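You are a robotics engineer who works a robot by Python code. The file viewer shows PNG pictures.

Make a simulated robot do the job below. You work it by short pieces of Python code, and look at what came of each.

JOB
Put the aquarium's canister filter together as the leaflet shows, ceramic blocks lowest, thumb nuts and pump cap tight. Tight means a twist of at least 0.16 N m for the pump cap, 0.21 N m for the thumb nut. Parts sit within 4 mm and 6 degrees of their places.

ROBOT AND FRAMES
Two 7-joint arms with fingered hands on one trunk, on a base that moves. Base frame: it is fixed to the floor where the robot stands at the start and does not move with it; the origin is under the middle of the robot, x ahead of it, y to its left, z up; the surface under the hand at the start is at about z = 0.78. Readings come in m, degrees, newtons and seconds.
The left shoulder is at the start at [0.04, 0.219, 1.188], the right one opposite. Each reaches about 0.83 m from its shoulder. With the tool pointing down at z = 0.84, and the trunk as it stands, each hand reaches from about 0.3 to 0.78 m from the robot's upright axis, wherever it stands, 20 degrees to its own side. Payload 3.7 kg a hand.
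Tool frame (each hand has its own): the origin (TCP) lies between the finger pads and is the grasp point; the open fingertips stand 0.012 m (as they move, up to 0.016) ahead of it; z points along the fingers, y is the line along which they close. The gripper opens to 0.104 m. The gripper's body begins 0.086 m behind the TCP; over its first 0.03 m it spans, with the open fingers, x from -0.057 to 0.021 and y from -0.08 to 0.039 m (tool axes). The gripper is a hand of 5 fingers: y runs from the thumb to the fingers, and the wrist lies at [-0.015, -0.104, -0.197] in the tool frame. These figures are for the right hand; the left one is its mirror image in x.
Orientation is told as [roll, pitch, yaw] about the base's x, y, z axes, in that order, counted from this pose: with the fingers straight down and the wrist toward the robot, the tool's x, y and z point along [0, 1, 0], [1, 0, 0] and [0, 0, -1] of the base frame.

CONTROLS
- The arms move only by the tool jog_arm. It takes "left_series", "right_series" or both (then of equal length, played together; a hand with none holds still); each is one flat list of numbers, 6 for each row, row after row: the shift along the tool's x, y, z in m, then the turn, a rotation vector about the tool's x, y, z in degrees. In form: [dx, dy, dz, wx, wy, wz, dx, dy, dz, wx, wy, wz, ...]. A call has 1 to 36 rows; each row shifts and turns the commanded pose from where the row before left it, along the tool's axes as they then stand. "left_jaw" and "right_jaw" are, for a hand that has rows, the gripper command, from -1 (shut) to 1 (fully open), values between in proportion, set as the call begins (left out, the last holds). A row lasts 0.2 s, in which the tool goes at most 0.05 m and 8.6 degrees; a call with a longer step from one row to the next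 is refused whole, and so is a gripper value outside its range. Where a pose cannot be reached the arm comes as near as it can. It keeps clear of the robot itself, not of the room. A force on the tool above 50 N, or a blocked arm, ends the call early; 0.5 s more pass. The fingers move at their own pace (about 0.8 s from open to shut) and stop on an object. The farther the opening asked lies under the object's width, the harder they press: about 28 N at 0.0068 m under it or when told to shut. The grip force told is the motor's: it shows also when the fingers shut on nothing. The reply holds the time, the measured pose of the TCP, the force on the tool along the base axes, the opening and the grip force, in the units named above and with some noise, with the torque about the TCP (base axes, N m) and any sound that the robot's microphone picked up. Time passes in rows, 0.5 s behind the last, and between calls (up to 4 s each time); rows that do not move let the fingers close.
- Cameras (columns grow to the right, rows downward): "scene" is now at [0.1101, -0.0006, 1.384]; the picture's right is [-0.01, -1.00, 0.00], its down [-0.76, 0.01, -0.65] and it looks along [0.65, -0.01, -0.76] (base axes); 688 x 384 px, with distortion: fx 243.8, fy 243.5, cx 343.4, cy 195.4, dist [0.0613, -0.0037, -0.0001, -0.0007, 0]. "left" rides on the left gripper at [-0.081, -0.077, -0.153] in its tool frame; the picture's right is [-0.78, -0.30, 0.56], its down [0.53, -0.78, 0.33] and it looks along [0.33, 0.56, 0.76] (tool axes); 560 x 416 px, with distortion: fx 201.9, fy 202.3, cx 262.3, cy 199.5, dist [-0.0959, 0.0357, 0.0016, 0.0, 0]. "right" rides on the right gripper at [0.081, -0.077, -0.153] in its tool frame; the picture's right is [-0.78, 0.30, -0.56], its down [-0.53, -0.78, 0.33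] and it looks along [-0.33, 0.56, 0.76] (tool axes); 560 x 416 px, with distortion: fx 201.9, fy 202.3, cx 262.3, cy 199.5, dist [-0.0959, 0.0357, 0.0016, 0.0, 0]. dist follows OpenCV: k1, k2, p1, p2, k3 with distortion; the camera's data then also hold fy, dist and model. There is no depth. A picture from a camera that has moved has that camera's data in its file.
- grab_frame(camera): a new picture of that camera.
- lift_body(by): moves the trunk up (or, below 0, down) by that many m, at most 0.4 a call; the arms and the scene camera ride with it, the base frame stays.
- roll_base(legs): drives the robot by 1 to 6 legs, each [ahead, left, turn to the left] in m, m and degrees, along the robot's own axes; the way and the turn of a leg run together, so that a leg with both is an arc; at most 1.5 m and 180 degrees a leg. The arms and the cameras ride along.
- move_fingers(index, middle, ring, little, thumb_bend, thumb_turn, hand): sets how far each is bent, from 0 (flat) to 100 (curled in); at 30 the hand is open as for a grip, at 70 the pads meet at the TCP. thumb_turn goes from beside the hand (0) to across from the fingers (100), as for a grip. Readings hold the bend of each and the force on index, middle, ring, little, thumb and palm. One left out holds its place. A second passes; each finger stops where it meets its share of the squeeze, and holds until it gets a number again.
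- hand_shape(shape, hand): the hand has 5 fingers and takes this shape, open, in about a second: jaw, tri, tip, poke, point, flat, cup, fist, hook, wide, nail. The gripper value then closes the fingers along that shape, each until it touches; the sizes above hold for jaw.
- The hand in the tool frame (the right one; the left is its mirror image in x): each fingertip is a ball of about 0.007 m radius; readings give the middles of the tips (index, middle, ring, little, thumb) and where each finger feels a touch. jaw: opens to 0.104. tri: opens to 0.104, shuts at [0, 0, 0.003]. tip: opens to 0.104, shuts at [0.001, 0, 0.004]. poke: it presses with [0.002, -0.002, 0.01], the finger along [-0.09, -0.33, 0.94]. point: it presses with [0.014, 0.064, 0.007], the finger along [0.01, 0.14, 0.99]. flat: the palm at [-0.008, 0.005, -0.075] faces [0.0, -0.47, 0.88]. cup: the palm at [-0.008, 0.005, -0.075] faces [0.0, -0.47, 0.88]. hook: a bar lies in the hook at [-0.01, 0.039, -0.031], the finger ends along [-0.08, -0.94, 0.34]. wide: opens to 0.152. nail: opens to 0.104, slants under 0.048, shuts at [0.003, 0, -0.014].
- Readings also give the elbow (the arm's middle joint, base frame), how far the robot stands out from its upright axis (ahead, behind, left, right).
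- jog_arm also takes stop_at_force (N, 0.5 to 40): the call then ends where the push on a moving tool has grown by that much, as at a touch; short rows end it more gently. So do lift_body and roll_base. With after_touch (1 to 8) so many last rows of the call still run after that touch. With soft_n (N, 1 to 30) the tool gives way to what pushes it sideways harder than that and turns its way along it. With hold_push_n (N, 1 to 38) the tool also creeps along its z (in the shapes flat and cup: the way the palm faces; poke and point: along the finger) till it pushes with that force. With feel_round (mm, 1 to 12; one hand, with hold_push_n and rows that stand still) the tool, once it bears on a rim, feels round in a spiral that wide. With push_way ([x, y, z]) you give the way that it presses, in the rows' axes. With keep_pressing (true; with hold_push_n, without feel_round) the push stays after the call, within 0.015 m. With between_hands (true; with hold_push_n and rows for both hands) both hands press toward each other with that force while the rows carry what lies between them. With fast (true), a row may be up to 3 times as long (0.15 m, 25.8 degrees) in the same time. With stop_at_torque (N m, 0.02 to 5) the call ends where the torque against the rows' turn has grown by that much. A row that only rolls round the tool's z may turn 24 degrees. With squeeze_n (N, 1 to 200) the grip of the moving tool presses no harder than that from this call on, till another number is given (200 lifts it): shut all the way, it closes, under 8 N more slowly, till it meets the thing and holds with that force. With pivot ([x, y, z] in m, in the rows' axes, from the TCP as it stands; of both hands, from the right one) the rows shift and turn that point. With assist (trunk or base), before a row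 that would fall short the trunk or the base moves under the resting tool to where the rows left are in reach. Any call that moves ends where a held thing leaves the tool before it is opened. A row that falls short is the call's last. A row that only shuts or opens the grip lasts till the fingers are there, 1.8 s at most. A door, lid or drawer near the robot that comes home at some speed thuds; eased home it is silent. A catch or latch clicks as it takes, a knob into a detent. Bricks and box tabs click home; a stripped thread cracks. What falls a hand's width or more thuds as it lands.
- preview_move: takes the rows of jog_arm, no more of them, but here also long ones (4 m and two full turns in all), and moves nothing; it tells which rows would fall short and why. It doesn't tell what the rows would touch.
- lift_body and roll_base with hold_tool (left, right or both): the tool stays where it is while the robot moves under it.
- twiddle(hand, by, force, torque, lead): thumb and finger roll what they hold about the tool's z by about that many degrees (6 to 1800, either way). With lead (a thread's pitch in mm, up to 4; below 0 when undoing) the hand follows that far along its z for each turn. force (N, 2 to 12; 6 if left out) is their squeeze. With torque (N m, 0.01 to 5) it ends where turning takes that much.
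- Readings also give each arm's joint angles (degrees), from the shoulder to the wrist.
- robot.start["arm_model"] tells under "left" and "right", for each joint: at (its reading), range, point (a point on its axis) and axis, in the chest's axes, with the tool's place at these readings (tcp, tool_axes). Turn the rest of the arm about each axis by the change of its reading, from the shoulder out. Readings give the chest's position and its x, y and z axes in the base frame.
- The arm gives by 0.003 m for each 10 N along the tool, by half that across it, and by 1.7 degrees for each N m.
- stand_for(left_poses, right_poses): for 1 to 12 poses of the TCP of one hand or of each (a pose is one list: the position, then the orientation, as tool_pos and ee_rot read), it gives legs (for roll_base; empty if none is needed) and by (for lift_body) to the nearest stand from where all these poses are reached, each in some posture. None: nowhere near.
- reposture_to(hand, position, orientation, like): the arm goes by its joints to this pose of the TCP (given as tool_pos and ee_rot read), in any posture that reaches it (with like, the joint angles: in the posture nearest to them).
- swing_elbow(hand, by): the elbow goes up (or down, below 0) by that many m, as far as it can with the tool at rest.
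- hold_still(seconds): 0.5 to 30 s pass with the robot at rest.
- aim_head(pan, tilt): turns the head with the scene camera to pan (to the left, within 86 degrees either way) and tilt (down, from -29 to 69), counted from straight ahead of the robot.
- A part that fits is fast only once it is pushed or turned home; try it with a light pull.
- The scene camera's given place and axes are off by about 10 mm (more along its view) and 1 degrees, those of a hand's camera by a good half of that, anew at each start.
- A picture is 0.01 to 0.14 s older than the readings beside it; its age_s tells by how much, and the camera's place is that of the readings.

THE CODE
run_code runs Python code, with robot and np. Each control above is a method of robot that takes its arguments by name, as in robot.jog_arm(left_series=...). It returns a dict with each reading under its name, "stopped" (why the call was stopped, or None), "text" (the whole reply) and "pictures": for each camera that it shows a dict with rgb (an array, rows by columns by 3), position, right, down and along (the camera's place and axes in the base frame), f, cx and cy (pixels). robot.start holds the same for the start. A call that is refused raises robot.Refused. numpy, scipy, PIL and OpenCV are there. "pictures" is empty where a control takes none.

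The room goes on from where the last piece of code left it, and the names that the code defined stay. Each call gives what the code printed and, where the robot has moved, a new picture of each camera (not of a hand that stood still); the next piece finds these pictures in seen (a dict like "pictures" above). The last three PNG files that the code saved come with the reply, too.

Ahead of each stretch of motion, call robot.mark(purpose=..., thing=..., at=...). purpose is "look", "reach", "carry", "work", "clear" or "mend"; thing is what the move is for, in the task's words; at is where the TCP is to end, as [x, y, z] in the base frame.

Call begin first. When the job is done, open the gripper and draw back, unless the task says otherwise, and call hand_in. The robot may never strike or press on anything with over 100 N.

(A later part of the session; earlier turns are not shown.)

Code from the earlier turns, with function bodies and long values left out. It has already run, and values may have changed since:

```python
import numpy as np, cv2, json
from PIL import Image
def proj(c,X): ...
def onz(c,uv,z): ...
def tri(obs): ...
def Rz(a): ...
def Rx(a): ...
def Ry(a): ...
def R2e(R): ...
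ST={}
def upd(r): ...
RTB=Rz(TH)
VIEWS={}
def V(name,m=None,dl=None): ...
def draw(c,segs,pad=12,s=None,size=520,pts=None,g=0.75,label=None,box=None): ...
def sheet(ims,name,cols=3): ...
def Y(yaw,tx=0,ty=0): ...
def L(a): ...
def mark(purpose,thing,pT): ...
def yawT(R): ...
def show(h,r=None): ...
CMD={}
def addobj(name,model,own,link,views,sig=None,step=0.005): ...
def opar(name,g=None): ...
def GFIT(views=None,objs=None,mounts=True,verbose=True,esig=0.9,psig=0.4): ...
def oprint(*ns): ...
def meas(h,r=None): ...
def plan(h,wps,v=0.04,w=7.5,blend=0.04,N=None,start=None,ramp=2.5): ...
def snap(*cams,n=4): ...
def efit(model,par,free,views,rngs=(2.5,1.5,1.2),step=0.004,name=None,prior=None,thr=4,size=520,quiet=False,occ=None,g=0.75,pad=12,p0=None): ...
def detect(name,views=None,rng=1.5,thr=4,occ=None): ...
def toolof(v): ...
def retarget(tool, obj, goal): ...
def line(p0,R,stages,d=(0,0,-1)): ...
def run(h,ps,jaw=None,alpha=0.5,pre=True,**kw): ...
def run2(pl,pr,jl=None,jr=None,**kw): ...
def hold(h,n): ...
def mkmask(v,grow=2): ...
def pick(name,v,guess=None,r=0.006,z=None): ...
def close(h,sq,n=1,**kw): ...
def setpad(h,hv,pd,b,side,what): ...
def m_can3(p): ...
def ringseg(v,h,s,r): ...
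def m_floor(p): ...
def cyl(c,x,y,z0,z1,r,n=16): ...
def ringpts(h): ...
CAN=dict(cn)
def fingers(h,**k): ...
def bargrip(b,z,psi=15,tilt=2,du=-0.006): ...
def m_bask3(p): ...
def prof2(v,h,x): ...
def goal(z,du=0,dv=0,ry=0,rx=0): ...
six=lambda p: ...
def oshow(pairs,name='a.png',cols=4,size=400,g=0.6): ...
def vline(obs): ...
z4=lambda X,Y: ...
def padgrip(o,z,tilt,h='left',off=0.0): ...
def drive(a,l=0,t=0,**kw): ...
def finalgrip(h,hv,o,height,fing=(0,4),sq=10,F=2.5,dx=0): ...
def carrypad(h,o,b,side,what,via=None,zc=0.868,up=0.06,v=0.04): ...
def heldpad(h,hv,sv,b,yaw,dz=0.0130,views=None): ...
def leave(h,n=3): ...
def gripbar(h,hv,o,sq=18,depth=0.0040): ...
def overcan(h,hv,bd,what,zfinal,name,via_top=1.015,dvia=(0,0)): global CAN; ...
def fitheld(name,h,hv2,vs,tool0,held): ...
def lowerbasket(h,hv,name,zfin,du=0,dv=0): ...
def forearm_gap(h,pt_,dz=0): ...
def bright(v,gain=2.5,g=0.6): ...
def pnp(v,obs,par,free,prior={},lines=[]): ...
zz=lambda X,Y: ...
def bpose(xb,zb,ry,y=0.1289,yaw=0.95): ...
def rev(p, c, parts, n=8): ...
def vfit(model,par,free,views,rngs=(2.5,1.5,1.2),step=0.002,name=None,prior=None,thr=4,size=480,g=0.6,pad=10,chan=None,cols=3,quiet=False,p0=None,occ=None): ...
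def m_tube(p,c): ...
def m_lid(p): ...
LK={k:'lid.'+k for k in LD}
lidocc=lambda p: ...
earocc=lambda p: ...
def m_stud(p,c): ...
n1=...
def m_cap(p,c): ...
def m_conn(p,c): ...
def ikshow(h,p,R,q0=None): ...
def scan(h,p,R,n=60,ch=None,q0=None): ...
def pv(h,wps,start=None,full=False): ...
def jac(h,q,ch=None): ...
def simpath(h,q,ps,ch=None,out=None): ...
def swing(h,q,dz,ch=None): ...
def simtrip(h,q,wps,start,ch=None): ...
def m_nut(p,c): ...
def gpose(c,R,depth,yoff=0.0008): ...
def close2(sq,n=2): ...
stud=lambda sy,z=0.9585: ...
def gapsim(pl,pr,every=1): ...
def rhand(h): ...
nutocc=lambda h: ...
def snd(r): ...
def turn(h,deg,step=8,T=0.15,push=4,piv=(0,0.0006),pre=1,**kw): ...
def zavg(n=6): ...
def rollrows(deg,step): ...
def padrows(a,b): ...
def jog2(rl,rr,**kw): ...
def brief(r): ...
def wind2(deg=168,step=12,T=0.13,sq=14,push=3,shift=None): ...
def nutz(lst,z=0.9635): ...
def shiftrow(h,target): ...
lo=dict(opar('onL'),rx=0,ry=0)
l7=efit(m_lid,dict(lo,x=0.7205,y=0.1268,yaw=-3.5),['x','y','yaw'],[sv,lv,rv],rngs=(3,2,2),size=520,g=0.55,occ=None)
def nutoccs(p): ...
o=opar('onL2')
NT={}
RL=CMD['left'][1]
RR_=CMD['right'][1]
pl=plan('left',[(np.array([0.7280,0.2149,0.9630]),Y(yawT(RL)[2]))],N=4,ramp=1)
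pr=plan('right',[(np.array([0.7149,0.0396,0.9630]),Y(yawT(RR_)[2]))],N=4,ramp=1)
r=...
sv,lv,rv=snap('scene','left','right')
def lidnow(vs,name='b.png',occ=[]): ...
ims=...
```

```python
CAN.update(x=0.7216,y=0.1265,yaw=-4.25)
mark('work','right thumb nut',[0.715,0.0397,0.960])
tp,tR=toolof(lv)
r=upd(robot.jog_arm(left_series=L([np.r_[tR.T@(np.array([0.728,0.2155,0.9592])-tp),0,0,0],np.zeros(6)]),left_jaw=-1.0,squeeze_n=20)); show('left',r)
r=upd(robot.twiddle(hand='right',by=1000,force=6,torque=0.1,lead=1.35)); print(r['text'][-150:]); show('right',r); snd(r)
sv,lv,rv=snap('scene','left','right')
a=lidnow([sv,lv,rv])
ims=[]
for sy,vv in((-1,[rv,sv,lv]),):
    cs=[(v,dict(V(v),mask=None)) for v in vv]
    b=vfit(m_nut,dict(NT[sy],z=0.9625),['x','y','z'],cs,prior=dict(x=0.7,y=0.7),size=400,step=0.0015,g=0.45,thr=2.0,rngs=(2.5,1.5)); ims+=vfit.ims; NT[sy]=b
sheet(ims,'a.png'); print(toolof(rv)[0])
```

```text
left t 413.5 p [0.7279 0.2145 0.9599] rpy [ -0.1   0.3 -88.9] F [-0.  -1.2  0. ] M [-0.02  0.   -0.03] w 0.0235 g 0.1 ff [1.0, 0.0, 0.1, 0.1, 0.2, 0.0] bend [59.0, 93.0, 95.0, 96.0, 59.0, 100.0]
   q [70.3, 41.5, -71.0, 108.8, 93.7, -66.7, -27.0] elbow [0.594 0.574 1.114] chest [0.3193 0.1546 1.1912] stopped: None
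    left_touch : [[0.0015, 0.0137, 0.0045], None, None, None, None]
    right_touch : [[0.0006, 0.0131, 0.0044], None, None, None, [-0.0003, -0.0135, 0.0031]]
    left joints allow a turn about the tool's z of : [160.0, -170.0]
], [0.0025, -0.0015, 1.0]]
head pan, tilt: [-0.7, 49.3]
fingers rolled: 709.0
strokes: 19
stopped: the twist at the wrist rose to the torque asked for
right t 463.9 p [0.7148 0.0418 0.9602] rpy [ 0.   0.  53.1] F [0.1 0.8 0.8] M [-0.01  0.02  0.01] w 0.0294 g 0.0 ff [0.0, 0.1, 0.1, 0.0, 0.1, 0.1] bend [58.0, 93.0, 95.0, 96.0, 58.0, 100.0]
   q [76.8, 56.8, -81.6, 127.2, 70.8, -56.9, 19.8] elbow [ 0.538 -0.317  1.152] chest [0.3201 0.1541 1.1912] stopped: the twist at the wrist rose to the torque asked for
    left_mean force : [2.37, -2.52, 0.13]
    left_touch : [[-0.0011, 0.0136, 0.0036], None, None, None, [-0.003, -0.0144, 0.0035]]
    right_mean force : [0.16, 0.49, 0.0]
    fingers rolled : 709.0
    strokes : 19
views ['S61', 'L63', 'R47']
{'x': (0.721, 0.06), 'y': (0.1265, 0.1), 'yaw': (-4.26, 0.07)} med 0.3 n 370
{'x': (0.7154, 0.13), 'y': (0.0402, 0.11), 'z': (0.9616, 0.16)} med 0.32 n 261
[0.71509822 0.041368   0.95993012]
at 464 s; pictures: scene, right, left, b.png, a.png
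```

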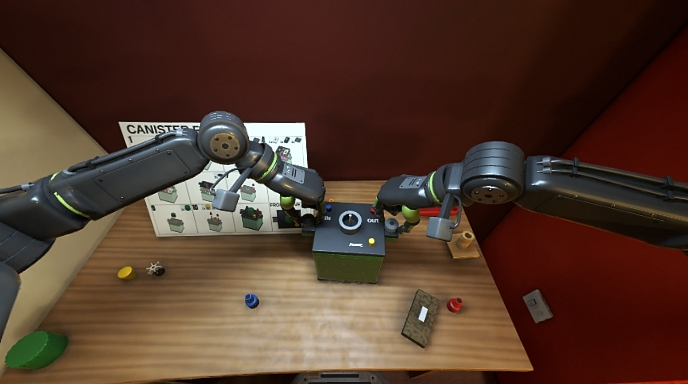

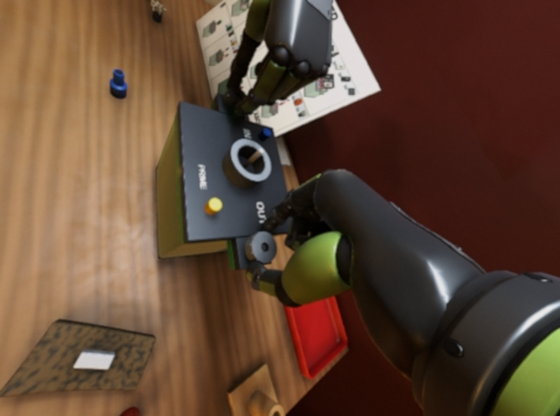

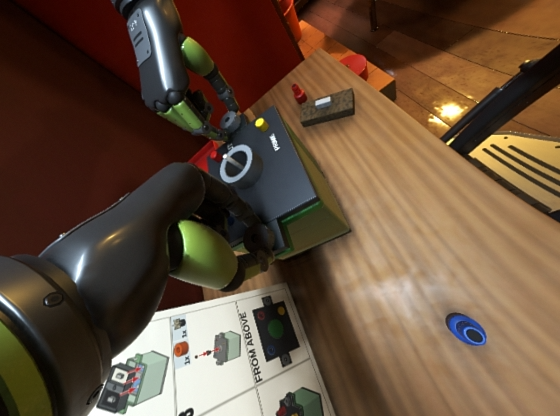

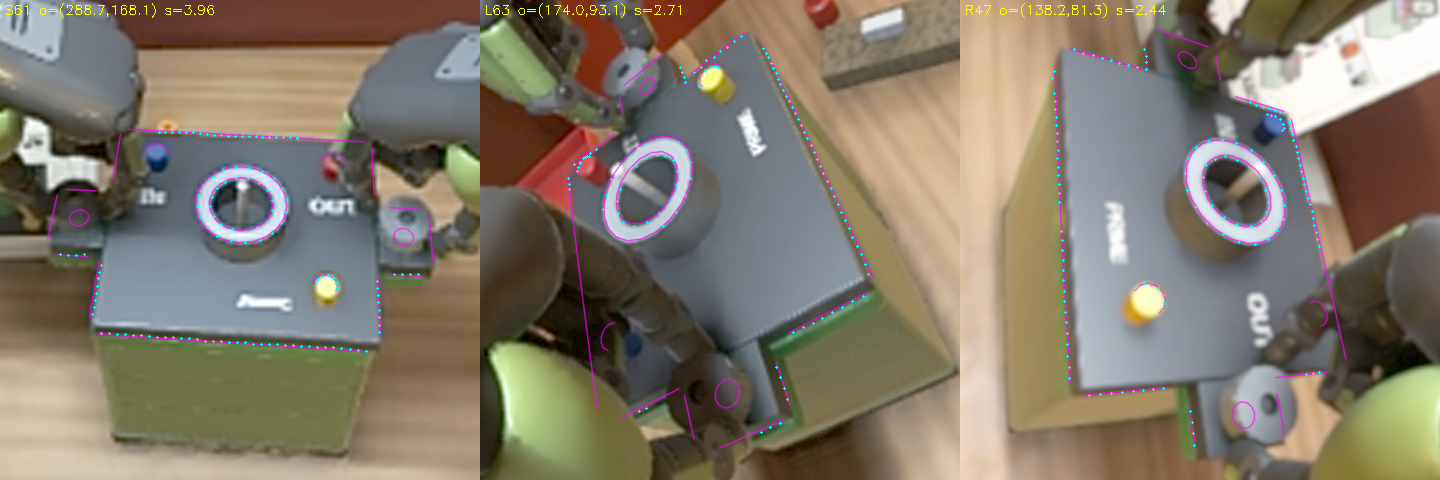

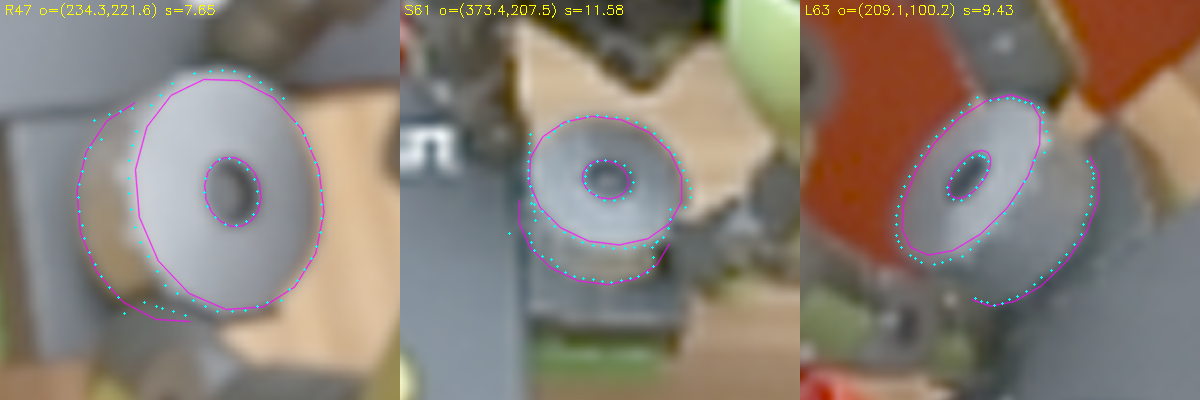

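```python
tp,tR=toolof(rv)
r=upd(robot.jog_arm(right_series=L([np.r_[tR.T@(np.array([0.7152,0.0401,0.9594])-tp),0,0,0]]),right_jaw=-1.0,squeeze_n=24))
r=close('right',24,n=2)
r=turn('right',60,step=3,T=0.26,push=0,piv=None,pre=0); show('left')
def torq(h,sec=0.5,n=3):
    M=[]
    for i in range(n):
        r=upd(robot.hold_still(seconds=sec)); M.append(r[h+'_wrist_torque'][2])
    print(h,'Mz',M,'F',r[h+'_force'],{k:v for k,v in r.items() if 'mean' in k}); return np.mean(M)
torq('right',n=2)
```

```text
right t 465.5 p [0.715  0.0414 0.9599] rpy [ 0.   0.  53.1] F [ 0.5  1.  -0.8] M [ 0.05 -0.03  0.02] w 0.0172 g 23.4 ff [24.1, 0.0, 0.0, 0.0, 23.5, 0.0] bend [63.0, 99.0, 100.0, 100.0, 62.0, 100.0]
   q [76.7, 56.9, -81.6, 127.1, 70.8, -56.7, 19.7] elbow [ 0.538 -0.317  1.152] chest [0.3198 0.1542 1.1908] stopped: None
    left_mean force : [2.38, -2.41, -0.24]
    left_touch : [[-0.0008, 0.0133, 0.0038], None, None, None, [-0.0034, -0.0146, 0.0032]]
    right_mean force : [0.74, 0.14, 0.04]
    right_touch : [[0.0009, 0.012, 0.0042], None, None, None, [0.0002, -0.0139, 0.0031]]
    right joints allow a turn about the tool's z of : [130.0, -200.0]
   tips [[0.0015, 0.016, 0.0038], [-0.0088, -0.0042, -0.0565], [-0.0246, -0.0069, -0.0627], [-0.036, -0.0077, -0.068], [-0.0007, -0.0175, 0.0031]]
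right t 468.1 p [0.7145 0.042  0.9599] rpy [ 0.2 -0.2 35.5] F [-0.2  1.1  0.4] M [0.   0.02 0.32] w 0.0165 g 24.2 ff [28.7, 0.0, 0.1, 0.0, 27.6, 0.0] bend [62.0, 100.0, 100.0, 100.0, 62.0, 100.0]
   q [74.8, 54.8, -80.4, 132.3, 56.0, -66.1, 45.8] elbow [ 0.547 -0.314  1.141] chest [0.3194 0.1545 1.1908] stopped: stopped in row 7 (right hand): the torque grew by the amount asked; the commanded pose is now the measured one
    left_touch : [[-0.0029, 0.0139, 0.0043], None, None, None, [-0.0031, -0.014, 0.0028]]
    right_touch : [[0.0003, 0.0137, 0.0035], None, None, None, [-0.0002, -0.0134, 0.0031]]
    right joints allow a turn about the tool's z of : [110.0, -220.0]
    stopped in row 7 (right hand) : the torque grew by the amount asked; the commanded pose is now the measured one
   turned 17.7 dz mm -0.1
left t 468.1 p [0.7314 0.2143 0.9592] rpy [  0.    0.3 -88.9] F [ 2.4 -1.4 -0.3] M [-0.01 -0.   -0.01] w 0.0195 g 19.8 ff [18.6, 0.0, 0.0, 0.0, 17.7, 0.1] bend [62.0, 100.0, 100.0, 100.0, 62.0, 100.0]
   q [70.4, 41.3, -71.0, 108.5, 93.7, -66.7, -27.2] elbow [0.596 0.57  1.114] chest [0.3194 0.1545 1.1908] stopped: stopped in row 7 (right hand): the torque grew by the amount asked; the commanded pose is now the measured one
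right Mz [0.4, 0.33] F [2.7, 0.7, 0.1] {'left_mean force': [1.4, -0.93, 0.28], 'right_mean force': [1.34, -0.25, 0.27]}
at 469 s; pictures: scene, right
```

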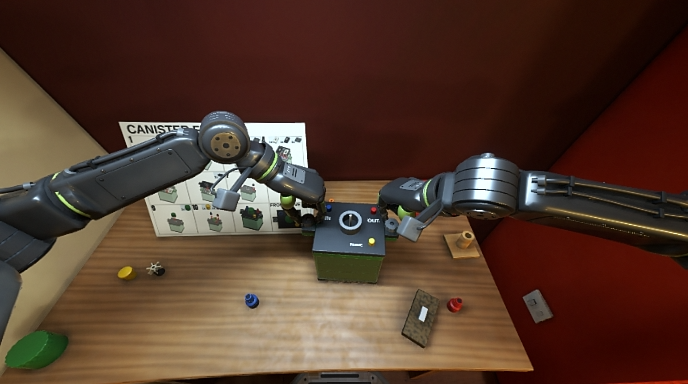

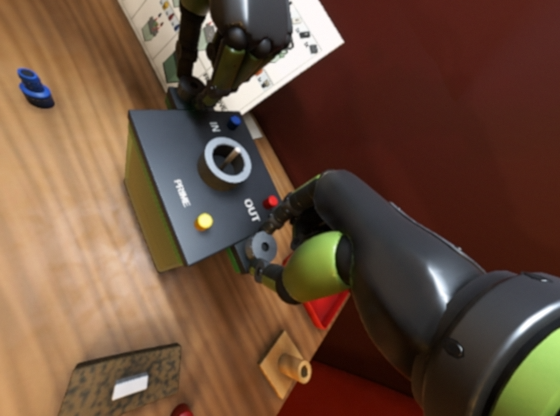

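```python
mark('work','left thumb nut',[0.728,0.215,0.959])
print(ST['left_touch'],ST['left_fingertips'],meas('left')[0])
r=turn('left',60,step=2.5,T=0.25,push=0,piv=(-0.002,0.0),pre=0); show('right')
torq('left',n=2)
sv,lv,rv=snap('scene','left','right')
a=lidnow([sv,lv,rv])
```

```text
[[-0.002, 0.012, 0.0038], None, None, None, [-0.0023, -0.0141, 0.0036]] [[-0.0022, 0.0158, 0.0038], [0.0078, -0.0017, -0.058], [0.025, -0.0034, -0.0652], [0.0366, -0.0054, -0.0702], [-0.002, -0.0191, 0.0027]] [0.73082399 0.21427943 0.95923043]
left t 472.4 p [0.7295 0.2138 0.96  ] rpy [  -0.2    0.2 -108.5] F [-0.6 -1.4 -0.4] M [-0.02  0.02  0.24] w 0.0195 g 19.7 ff [19.9, 0.0, 0.0, 0.0, 18.3, 0.1] bend [63.0, 100.0, 100.0, 100.0, 62.0, 99.0]
   q [70.5, 36.3, -69.6, 99.6, 103.6, -76.5, -49.9] elbow [0.61  0.547 1.109] chest [0.3199 0.1536 1.1902] stopped: stopped in row 9 (left hand): the torque grew by the amount asked; the commanded pose is now the measured one
    left_touch : [[-0.0024, 0.0117, 0.0042], None, None, None, [-0.0045, -0.0135, 0.0031]]
    right_touch : [[0.0002, 0.0136, 0.0039], None, None, None, [0.0001, -0.0137, 0.0036]]
    left joints allow a turn about the tool's z of : [140.0, -190.0]
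    stopped in row 9 (left hand) : the torque grew by the amount asked; the commanded pose is now the measured one
   turned 19.5 dz mm 0.6
right t 472.4 p [0.715  0.0414 0.9598] rpy [ 0.5 -0.1 36. ] F [ 2.1 -1.6  0.1] M [ 0.04 -0.02  0.32] w 0.0168 g 23.7 ff [26.2, 0.0, 0.0, 0.0, 26.4, 0.0] bend [62.0, 100.0, 100.0, 100.0, 62.0, 100.0]
   q [74.9, 54.9, -80.4, 132.0, 56.7, -65.6, 44.8] elbow [ 0.548 -0.312  1.141] chest [0.3199 0.1536 1.1902] stopped: stopped in row 9 (left hand): the torque grew by the amount asked; the commanded pose is now the measured one
left Mz [0.27, 0.26] F [-1.9, -0.1, -0.7] {'left_mean force': [-1.11, -0.72, -0.13], 'right_mean force': [1.09, -1.67, 0.69]}
views ['S62', 'L64', 'R48']
{'x': (0.7201, 0.07), 'y': (0.1255, 0.11), 'yaw': (-4.14, 0.08)} med 0.31 n 308
at 473 s; pictures: scene, left, b.png
```

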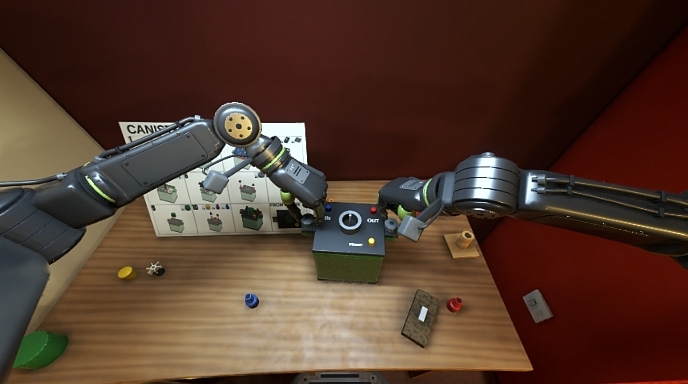

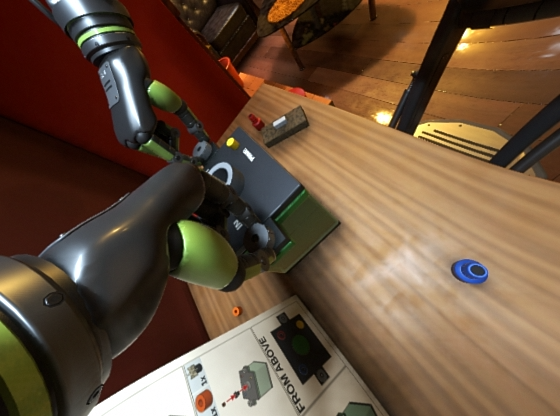

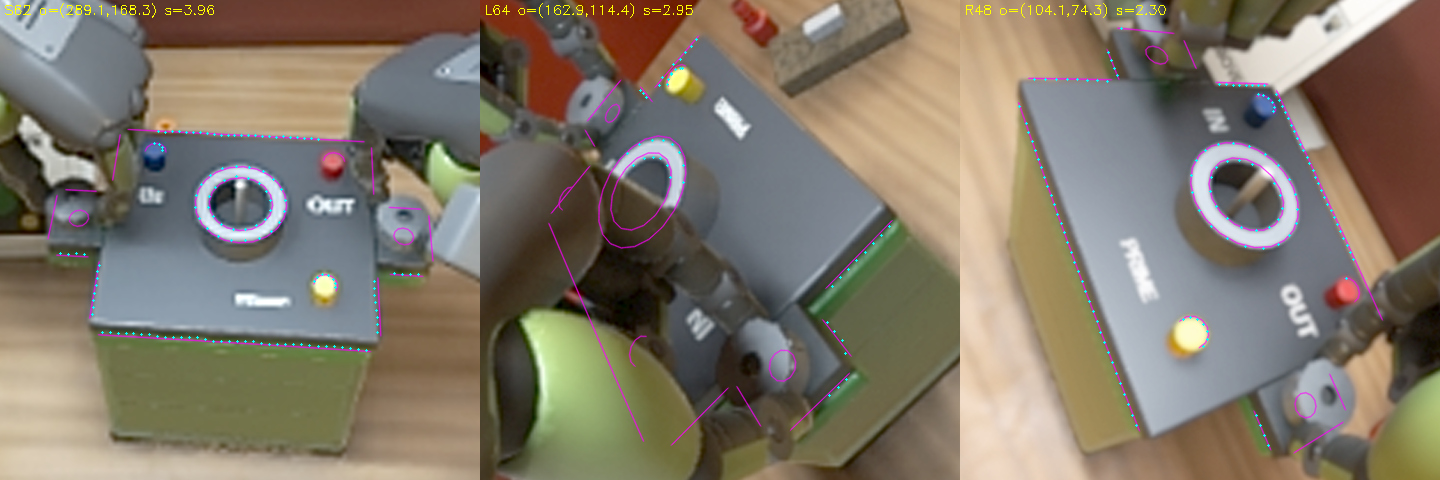

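```python
r=turn('left',3.5,step=1.2,T=0.09,push=0,piv=(-0.003,0.0),pre=0)
torq('left',n=2); print(ST['right_wrist_torque'])
# impeller and bush
def m_imp(p,c):
    s=[];md=[]
    a,b=rev(p,c,[('T',p['ri'],0,0,0),('S',p['rm'],-p['h']+0.001,-p['h']+0.011,0),('F',p['rm'],0,-p['h'],0)],n=6); s+=a; md+=b
    R=Ry(p.get('ry',0))@Rx(p.get('rx',0))@Rz(p['yaw']); t=np.array([p['x'],p['y'],p['z']])
    for k in range(6):
        d=np.array([np.cos(k*np.pi/3),np.sin(k*np.pi/3),0]); s.append(np.array([d*0.006,d*p['r']])@R.T+t); md.append(2)
    return s,md
ims=[]
for P_,vv,sz in(((0.69,0.595,0.80),['L47','L48','L49','L55','L56','R39','R40','S62'],0.03),((0.9115,0.18,0.786),['R19','R20','R22','R41','R42','L59','L64','S41'],0.018)):
    for v in vv:
        c=V(v); ims.append(draw(c,[np.array([[P_[0],P_[1],0.781],[P_[0],P_[1],0.7811]])],box=tuple(proj(c,np.array([P_]))[0])+(sz*c['f']/((P_-c['position'])@c['along']),),label=v,size=380,g=0.6))
sheet(ims,'a.png',4)
```

```text
left t 474.8 p [0.729  0.2137 0.9598] rpy [  -0.3    0.2 -112.1] F [ 1.1 -0.9  0.7] M [-0.03 -0.02  0.3 ] w 0.0203 g 20.2 ff [20.2, 0.1, 0.0, 0.0, 19.5, 0.0] bend [63.0, 100.0, 100.0, 100.0, 61.0, 100.0]
   q [70.6, 35.2, -69.5, 98.1, 104.9, -78.6, -53.6] elbow [0.613 0.542 1.11 ] chest [0.3201 0.1535 1.1902] stopped: None
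    left_touch : [[-0.0021, 0.0123, 0.004], None, None, None, [-0.0014, -0.0137, 0.0035]]
    right_touch : [[-0.0002, 0.0135, 0.0047], None, None, None, [0.001, -0.0139, 0.0025]]
    left joints allow a turn about the tool's z of : [140.0, -200.0]
   turned 3.8 dz mm -0.4
left Mz [0.33, 0.27] F [-0.1, -0.2, -0.7] {'left_mean force': [0.28, -1.34, -0.01], 'right_mean force': [0.5, -1.97, 0.32]}
[0.02, -0.02, 0.36]
at 476 s; pictures: scene, left, a.png
```

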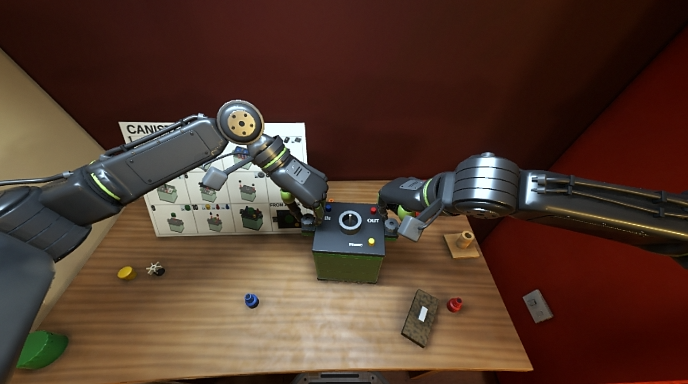

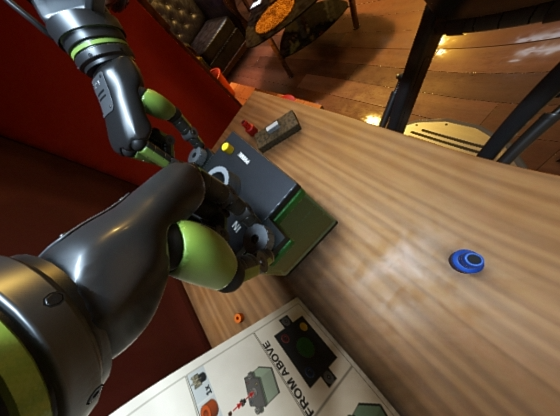

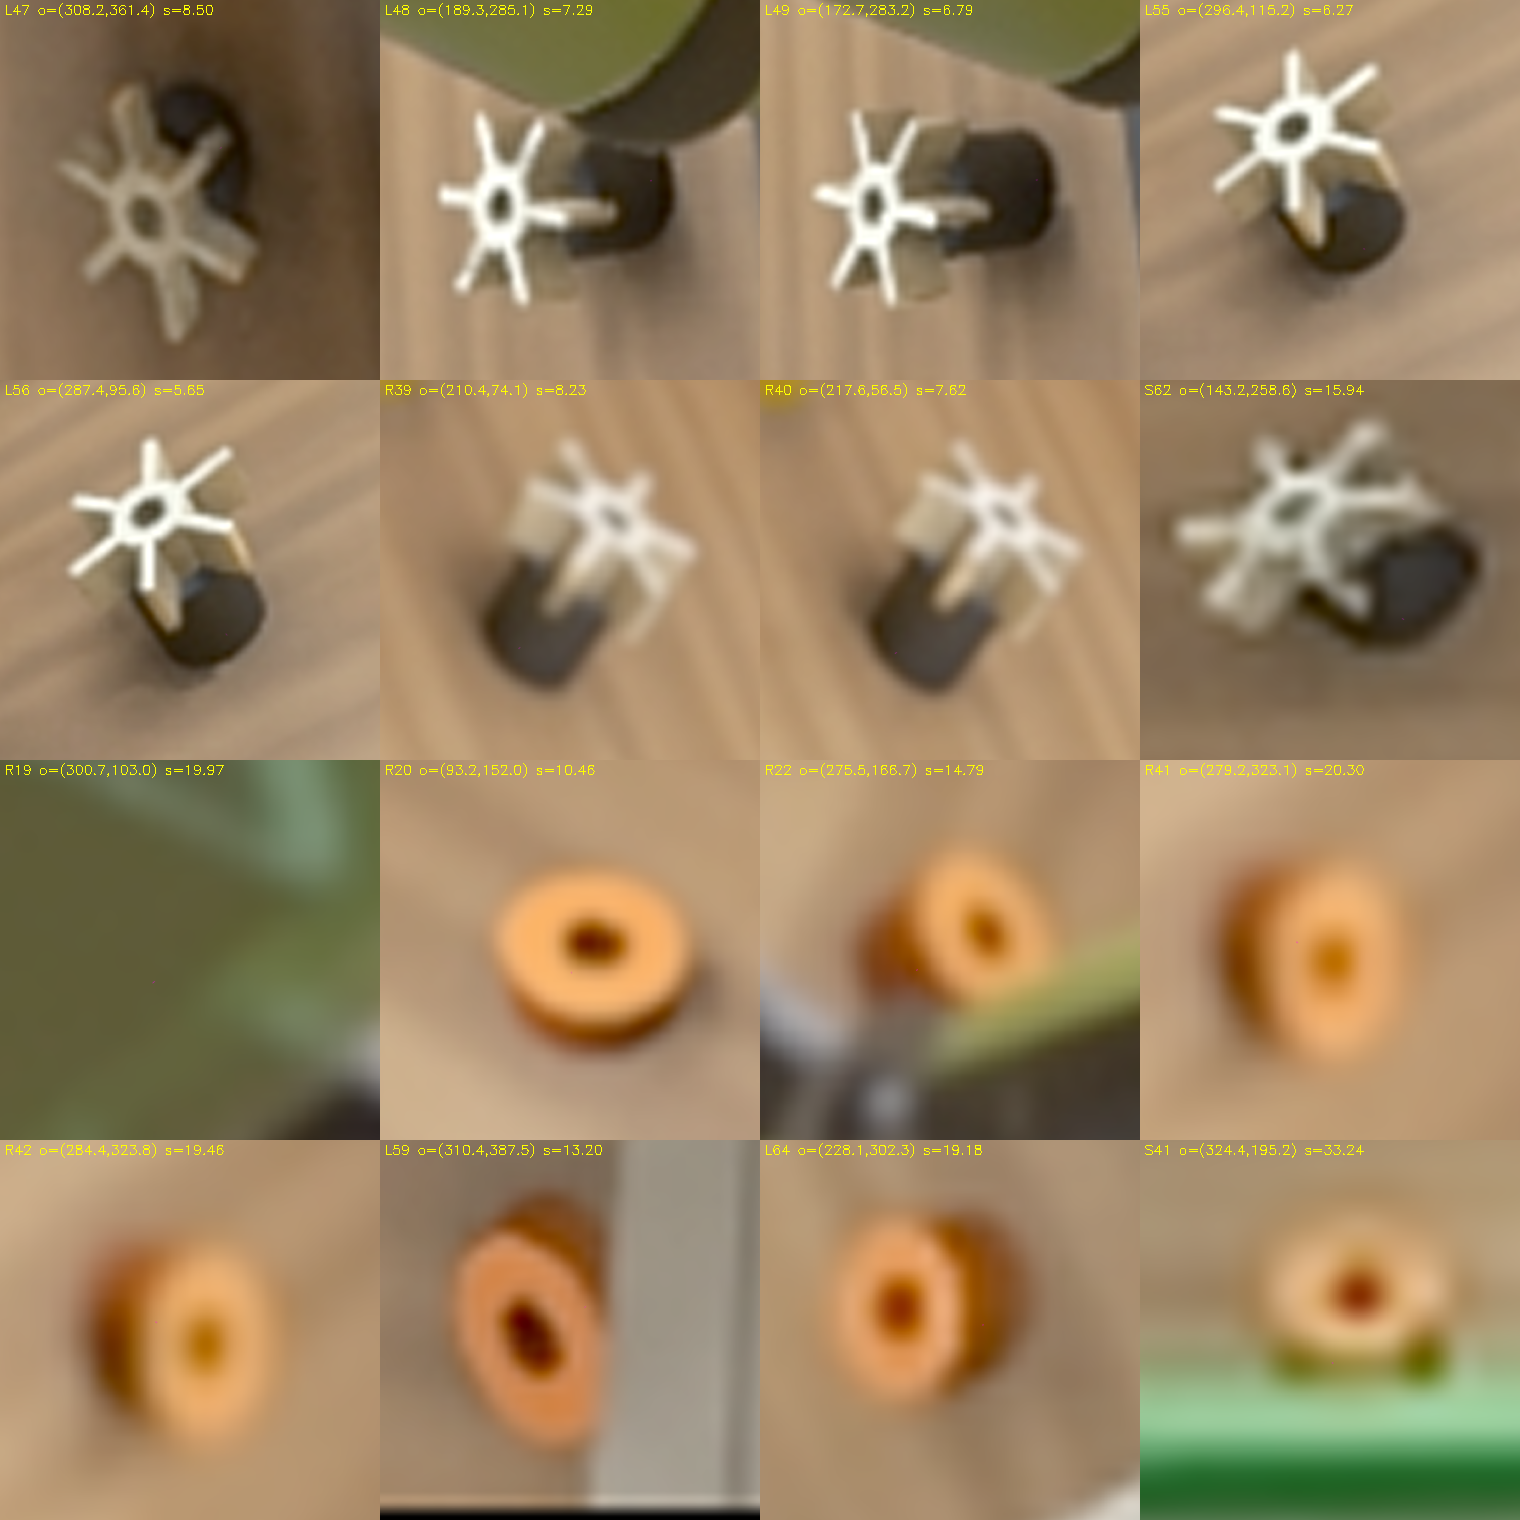

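```python
vi=['L47','L48','L49','L55','L56','R39','R40','S62']
T_={'L48':(500-380,205),'L55':(1294-1140,128),'R39':(614-380,520-380),'L56':(148,512-380)}
def unz(v,P_,sz,px,size=380):
    c=V(v); m=proj(c,np.array([P_]))[0]; h_=sz*c['f']/((P_-c['position'])@c['along']); return m-h_+np.array(px)*2*h_/size
Pi=tri([(V(v),unz(v,np.array([0.69,0.595,0.80]),0.03,px)) for v,px in T_.items()]); print(Pi)
Pi=Pi[0]; tipv=onz(V('L55'),unz('L55',np.array([0.69,0.595,0.80]),0.03,(1376-1140,66)),Pi[2]); tipv=np.ravel(tipv); print(tipv-Pi)
ya=np.degrees(np.arctan2(*(tipv-Pi)[[1,0]]))
im0=dict(x=Pi[0],y=Pi[1],z=Pi[2],yaw=ya,ri=0.003,r=0.013,rm=0.008,h=Pi[2]-0.781)
IM=vfit(m_imp,im0,['x','y','z','yaw','ri','rm','h'],[(v,dict(V(v),mask=None)) for v in vi],name='a.png',size=380,cols=4,step=0.0012,thr=2,rngs=(2,1.5,1.2))
def m_bush(p,c): return rev(p,c,[('T',p['ri'],0,0,0),('T',p['r'],0,0,0),('F',p['r']-0.0005,0,-p['h'],0)],n=6)
BU=vfit(m_bush,dict(x=0.9125,y=0.1795,z=0.791,ri=0.003,r=0.009,h=0.009),['x','y','z','ri','r','h'],[(v,dict(V(v),mask=None)) for v in ['R20','R21','R41','R42','L59','L64','S41','R32']],name='b.png',size=380,cols=4,step=0.0012,thr=2,rngs=(2,1.5,1.2))
def m_shaft(p,c): return rev(p,c,[('B',p['r']-0.0003,0,0,0),('S',p['r'],-0.018,-0.002,0)],n=4)
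SH=vfit(m_shaft,dict(x=0.7268,y=0.1293,z=0.985,r=0.0025),['x','y','z','r'],[(v,dict(V(v),mask=None)) for v in ['L57','L58','R43','R44','S55','L54']],name='c.png',size=380,cols=3,step=0.0012,thr=2,rngs=(3,2,1.5))
```

```text
(array([0.69393562, 0.59577373, 0.81151512]), [array([-0. ,  0.3]), array([0. , 1.1]), array([ 0.9, -0.3]), array([0.8, 0. ])])
[ 0.00423779 -0.01511043  0.        ]
{'x': (0.6941, 0.1), 'y': (0.5957, 0.05), 'z': (0.8117, 0.11), 'yaw': (-78.97, 0.37), 'ri': (0.0026, 0.1), 'rm': (0.0092, 0.07), 'h': (0.0308, 0.19)} med 0.23 n 602
{'x': (0.9109, 0.1), 'y': (0.1772, 0.08), 'z': (0.7913, 0.17), 'ri': (0.0025, 0.13), 'r': (0.0079, 0.07), 'h': (0.01, 0.28)} med 0.3 n 504
{'x': (0.7273, 0.25), 'y': (0.1293, 0.06), 'z': (0.9845, 0.5), 'r': (0.0025, 0.05)} med 0.24 n 178
at 476 s; pictures: a.png, b.png, c.png
```

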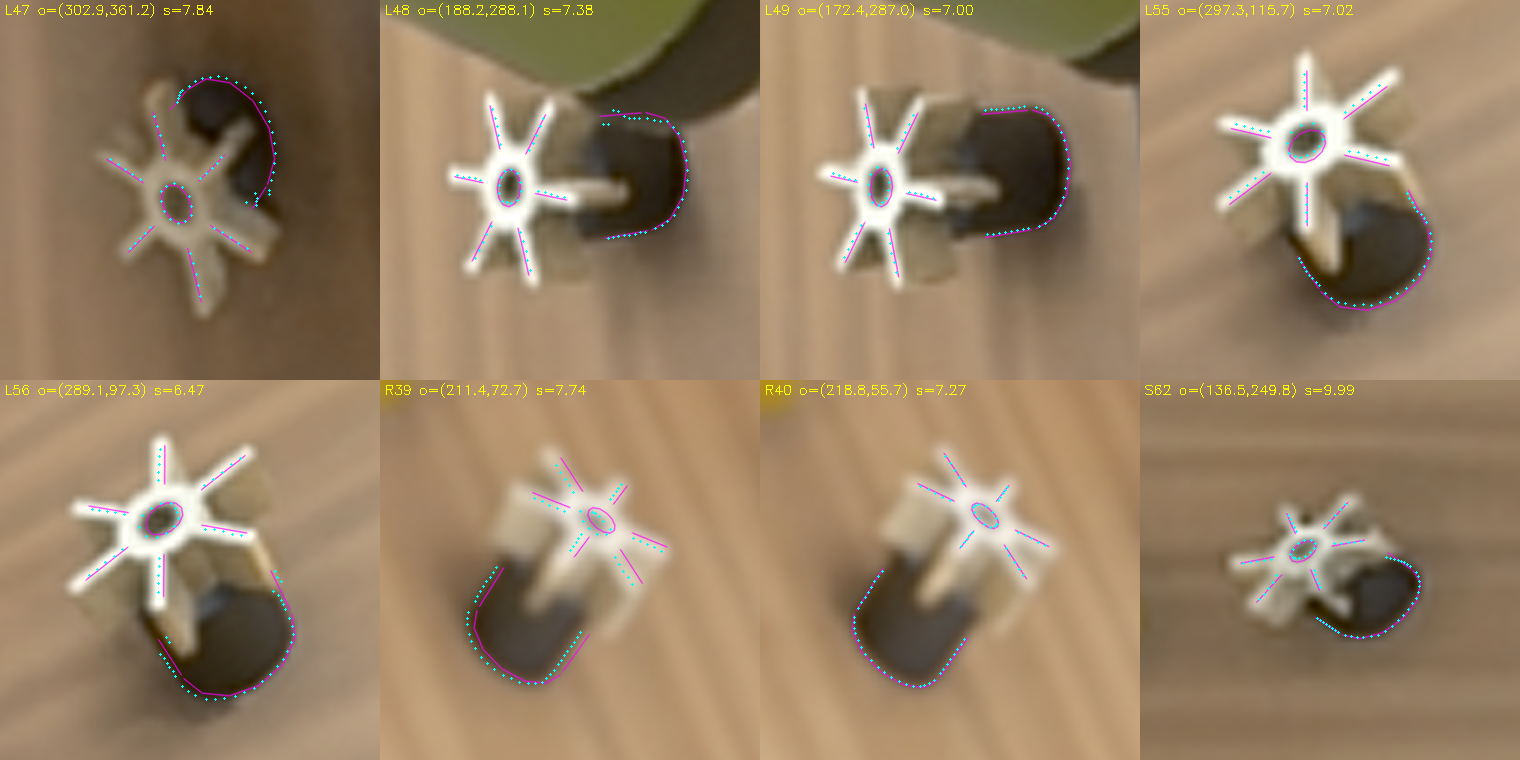

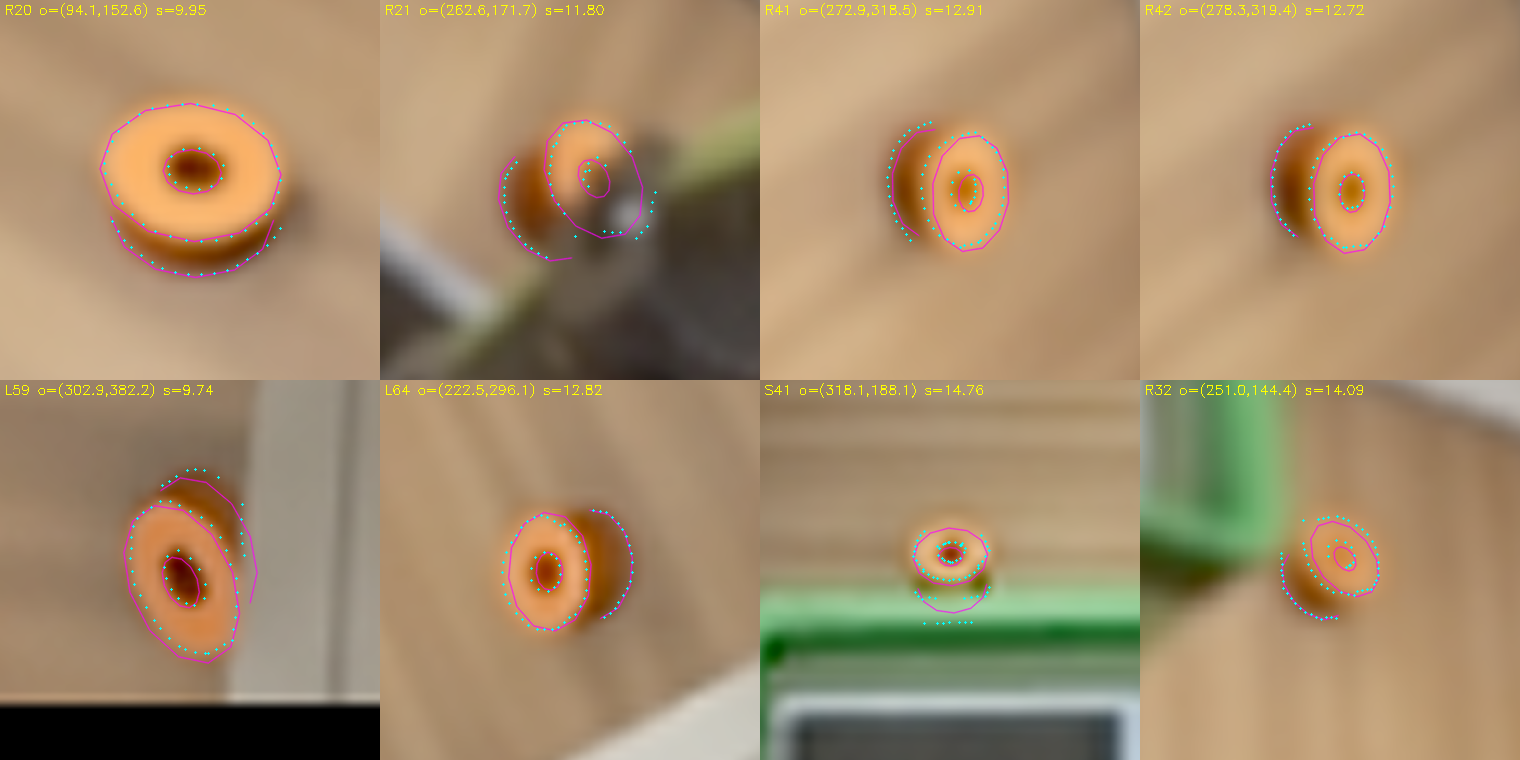

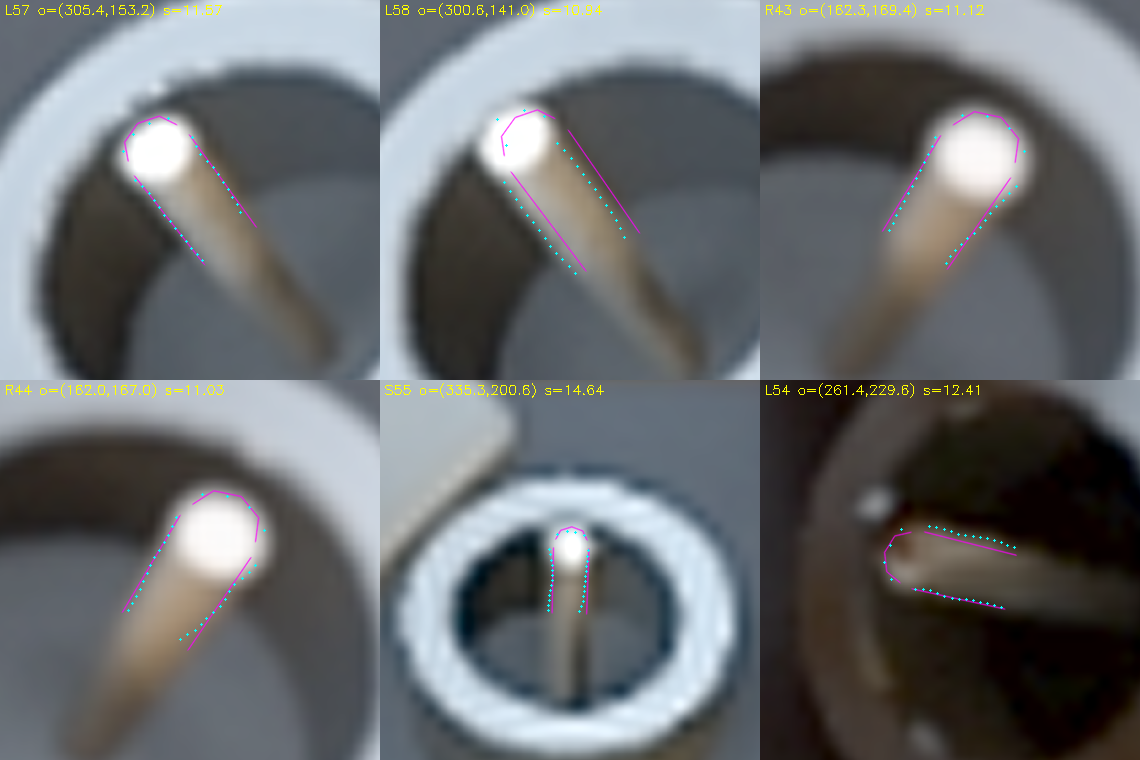

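```python
def over(v,segs,s=2,g=0.45):
    c=V(v); im=cv2.resize((255*(c['rgb']/255.)**g).astype(np.uint8),None,fx=s,fy=s,interpolation=cv2.INTER_CUBIC)
    for sg,col in segs:
        P=np.linspace(sg[0],sg[1],30); uv=proj(c,P); ok=uv[:,0]>-1e3
        cv2.polylines(im,[np.round(np.clip(uv[ok],-3000,3000)*s).astype(np.int32)],False,col,1,cv2.LINE_AA)
    return im
sg=[(np.array([[0.486,-0.23,0.781],[0.486,0.775,0.781]]),(255,0,255))]
for u,col in((0.314,(0,255,255)),(0.414,(255,255,0))): sg.append((np.array([[u,0.152,0.0],[u,0.152,1.2]]),col))
for z in(0.6,0.7,0.8,0.9,1.0): sg.append((np.array([[0.1,0.152,z],[0.486,0.152,z]]),(0,255,0)))
Image.fromarray(over('L48',sg)).save('a.png'); Image.fromarray(over('R42',sg)).save('b.png'); Image.fromarray(over('L60',sg)).save('c.png')
def pose6(p,R): return L(RTB@np.array(p))+L(R2e(RTB@R))
print(robot.stand_for(right_poses=[pose6([0.911,0.1775,0.793],Y(90)),pose6([0.721,0.126,0.99],Y(70))])['text'])
```

```text
legs: [[0.15, 0.0, 0.0]]
by: -0.1
at 476 s; pictures: scene, a.png, b.png, c.png
```

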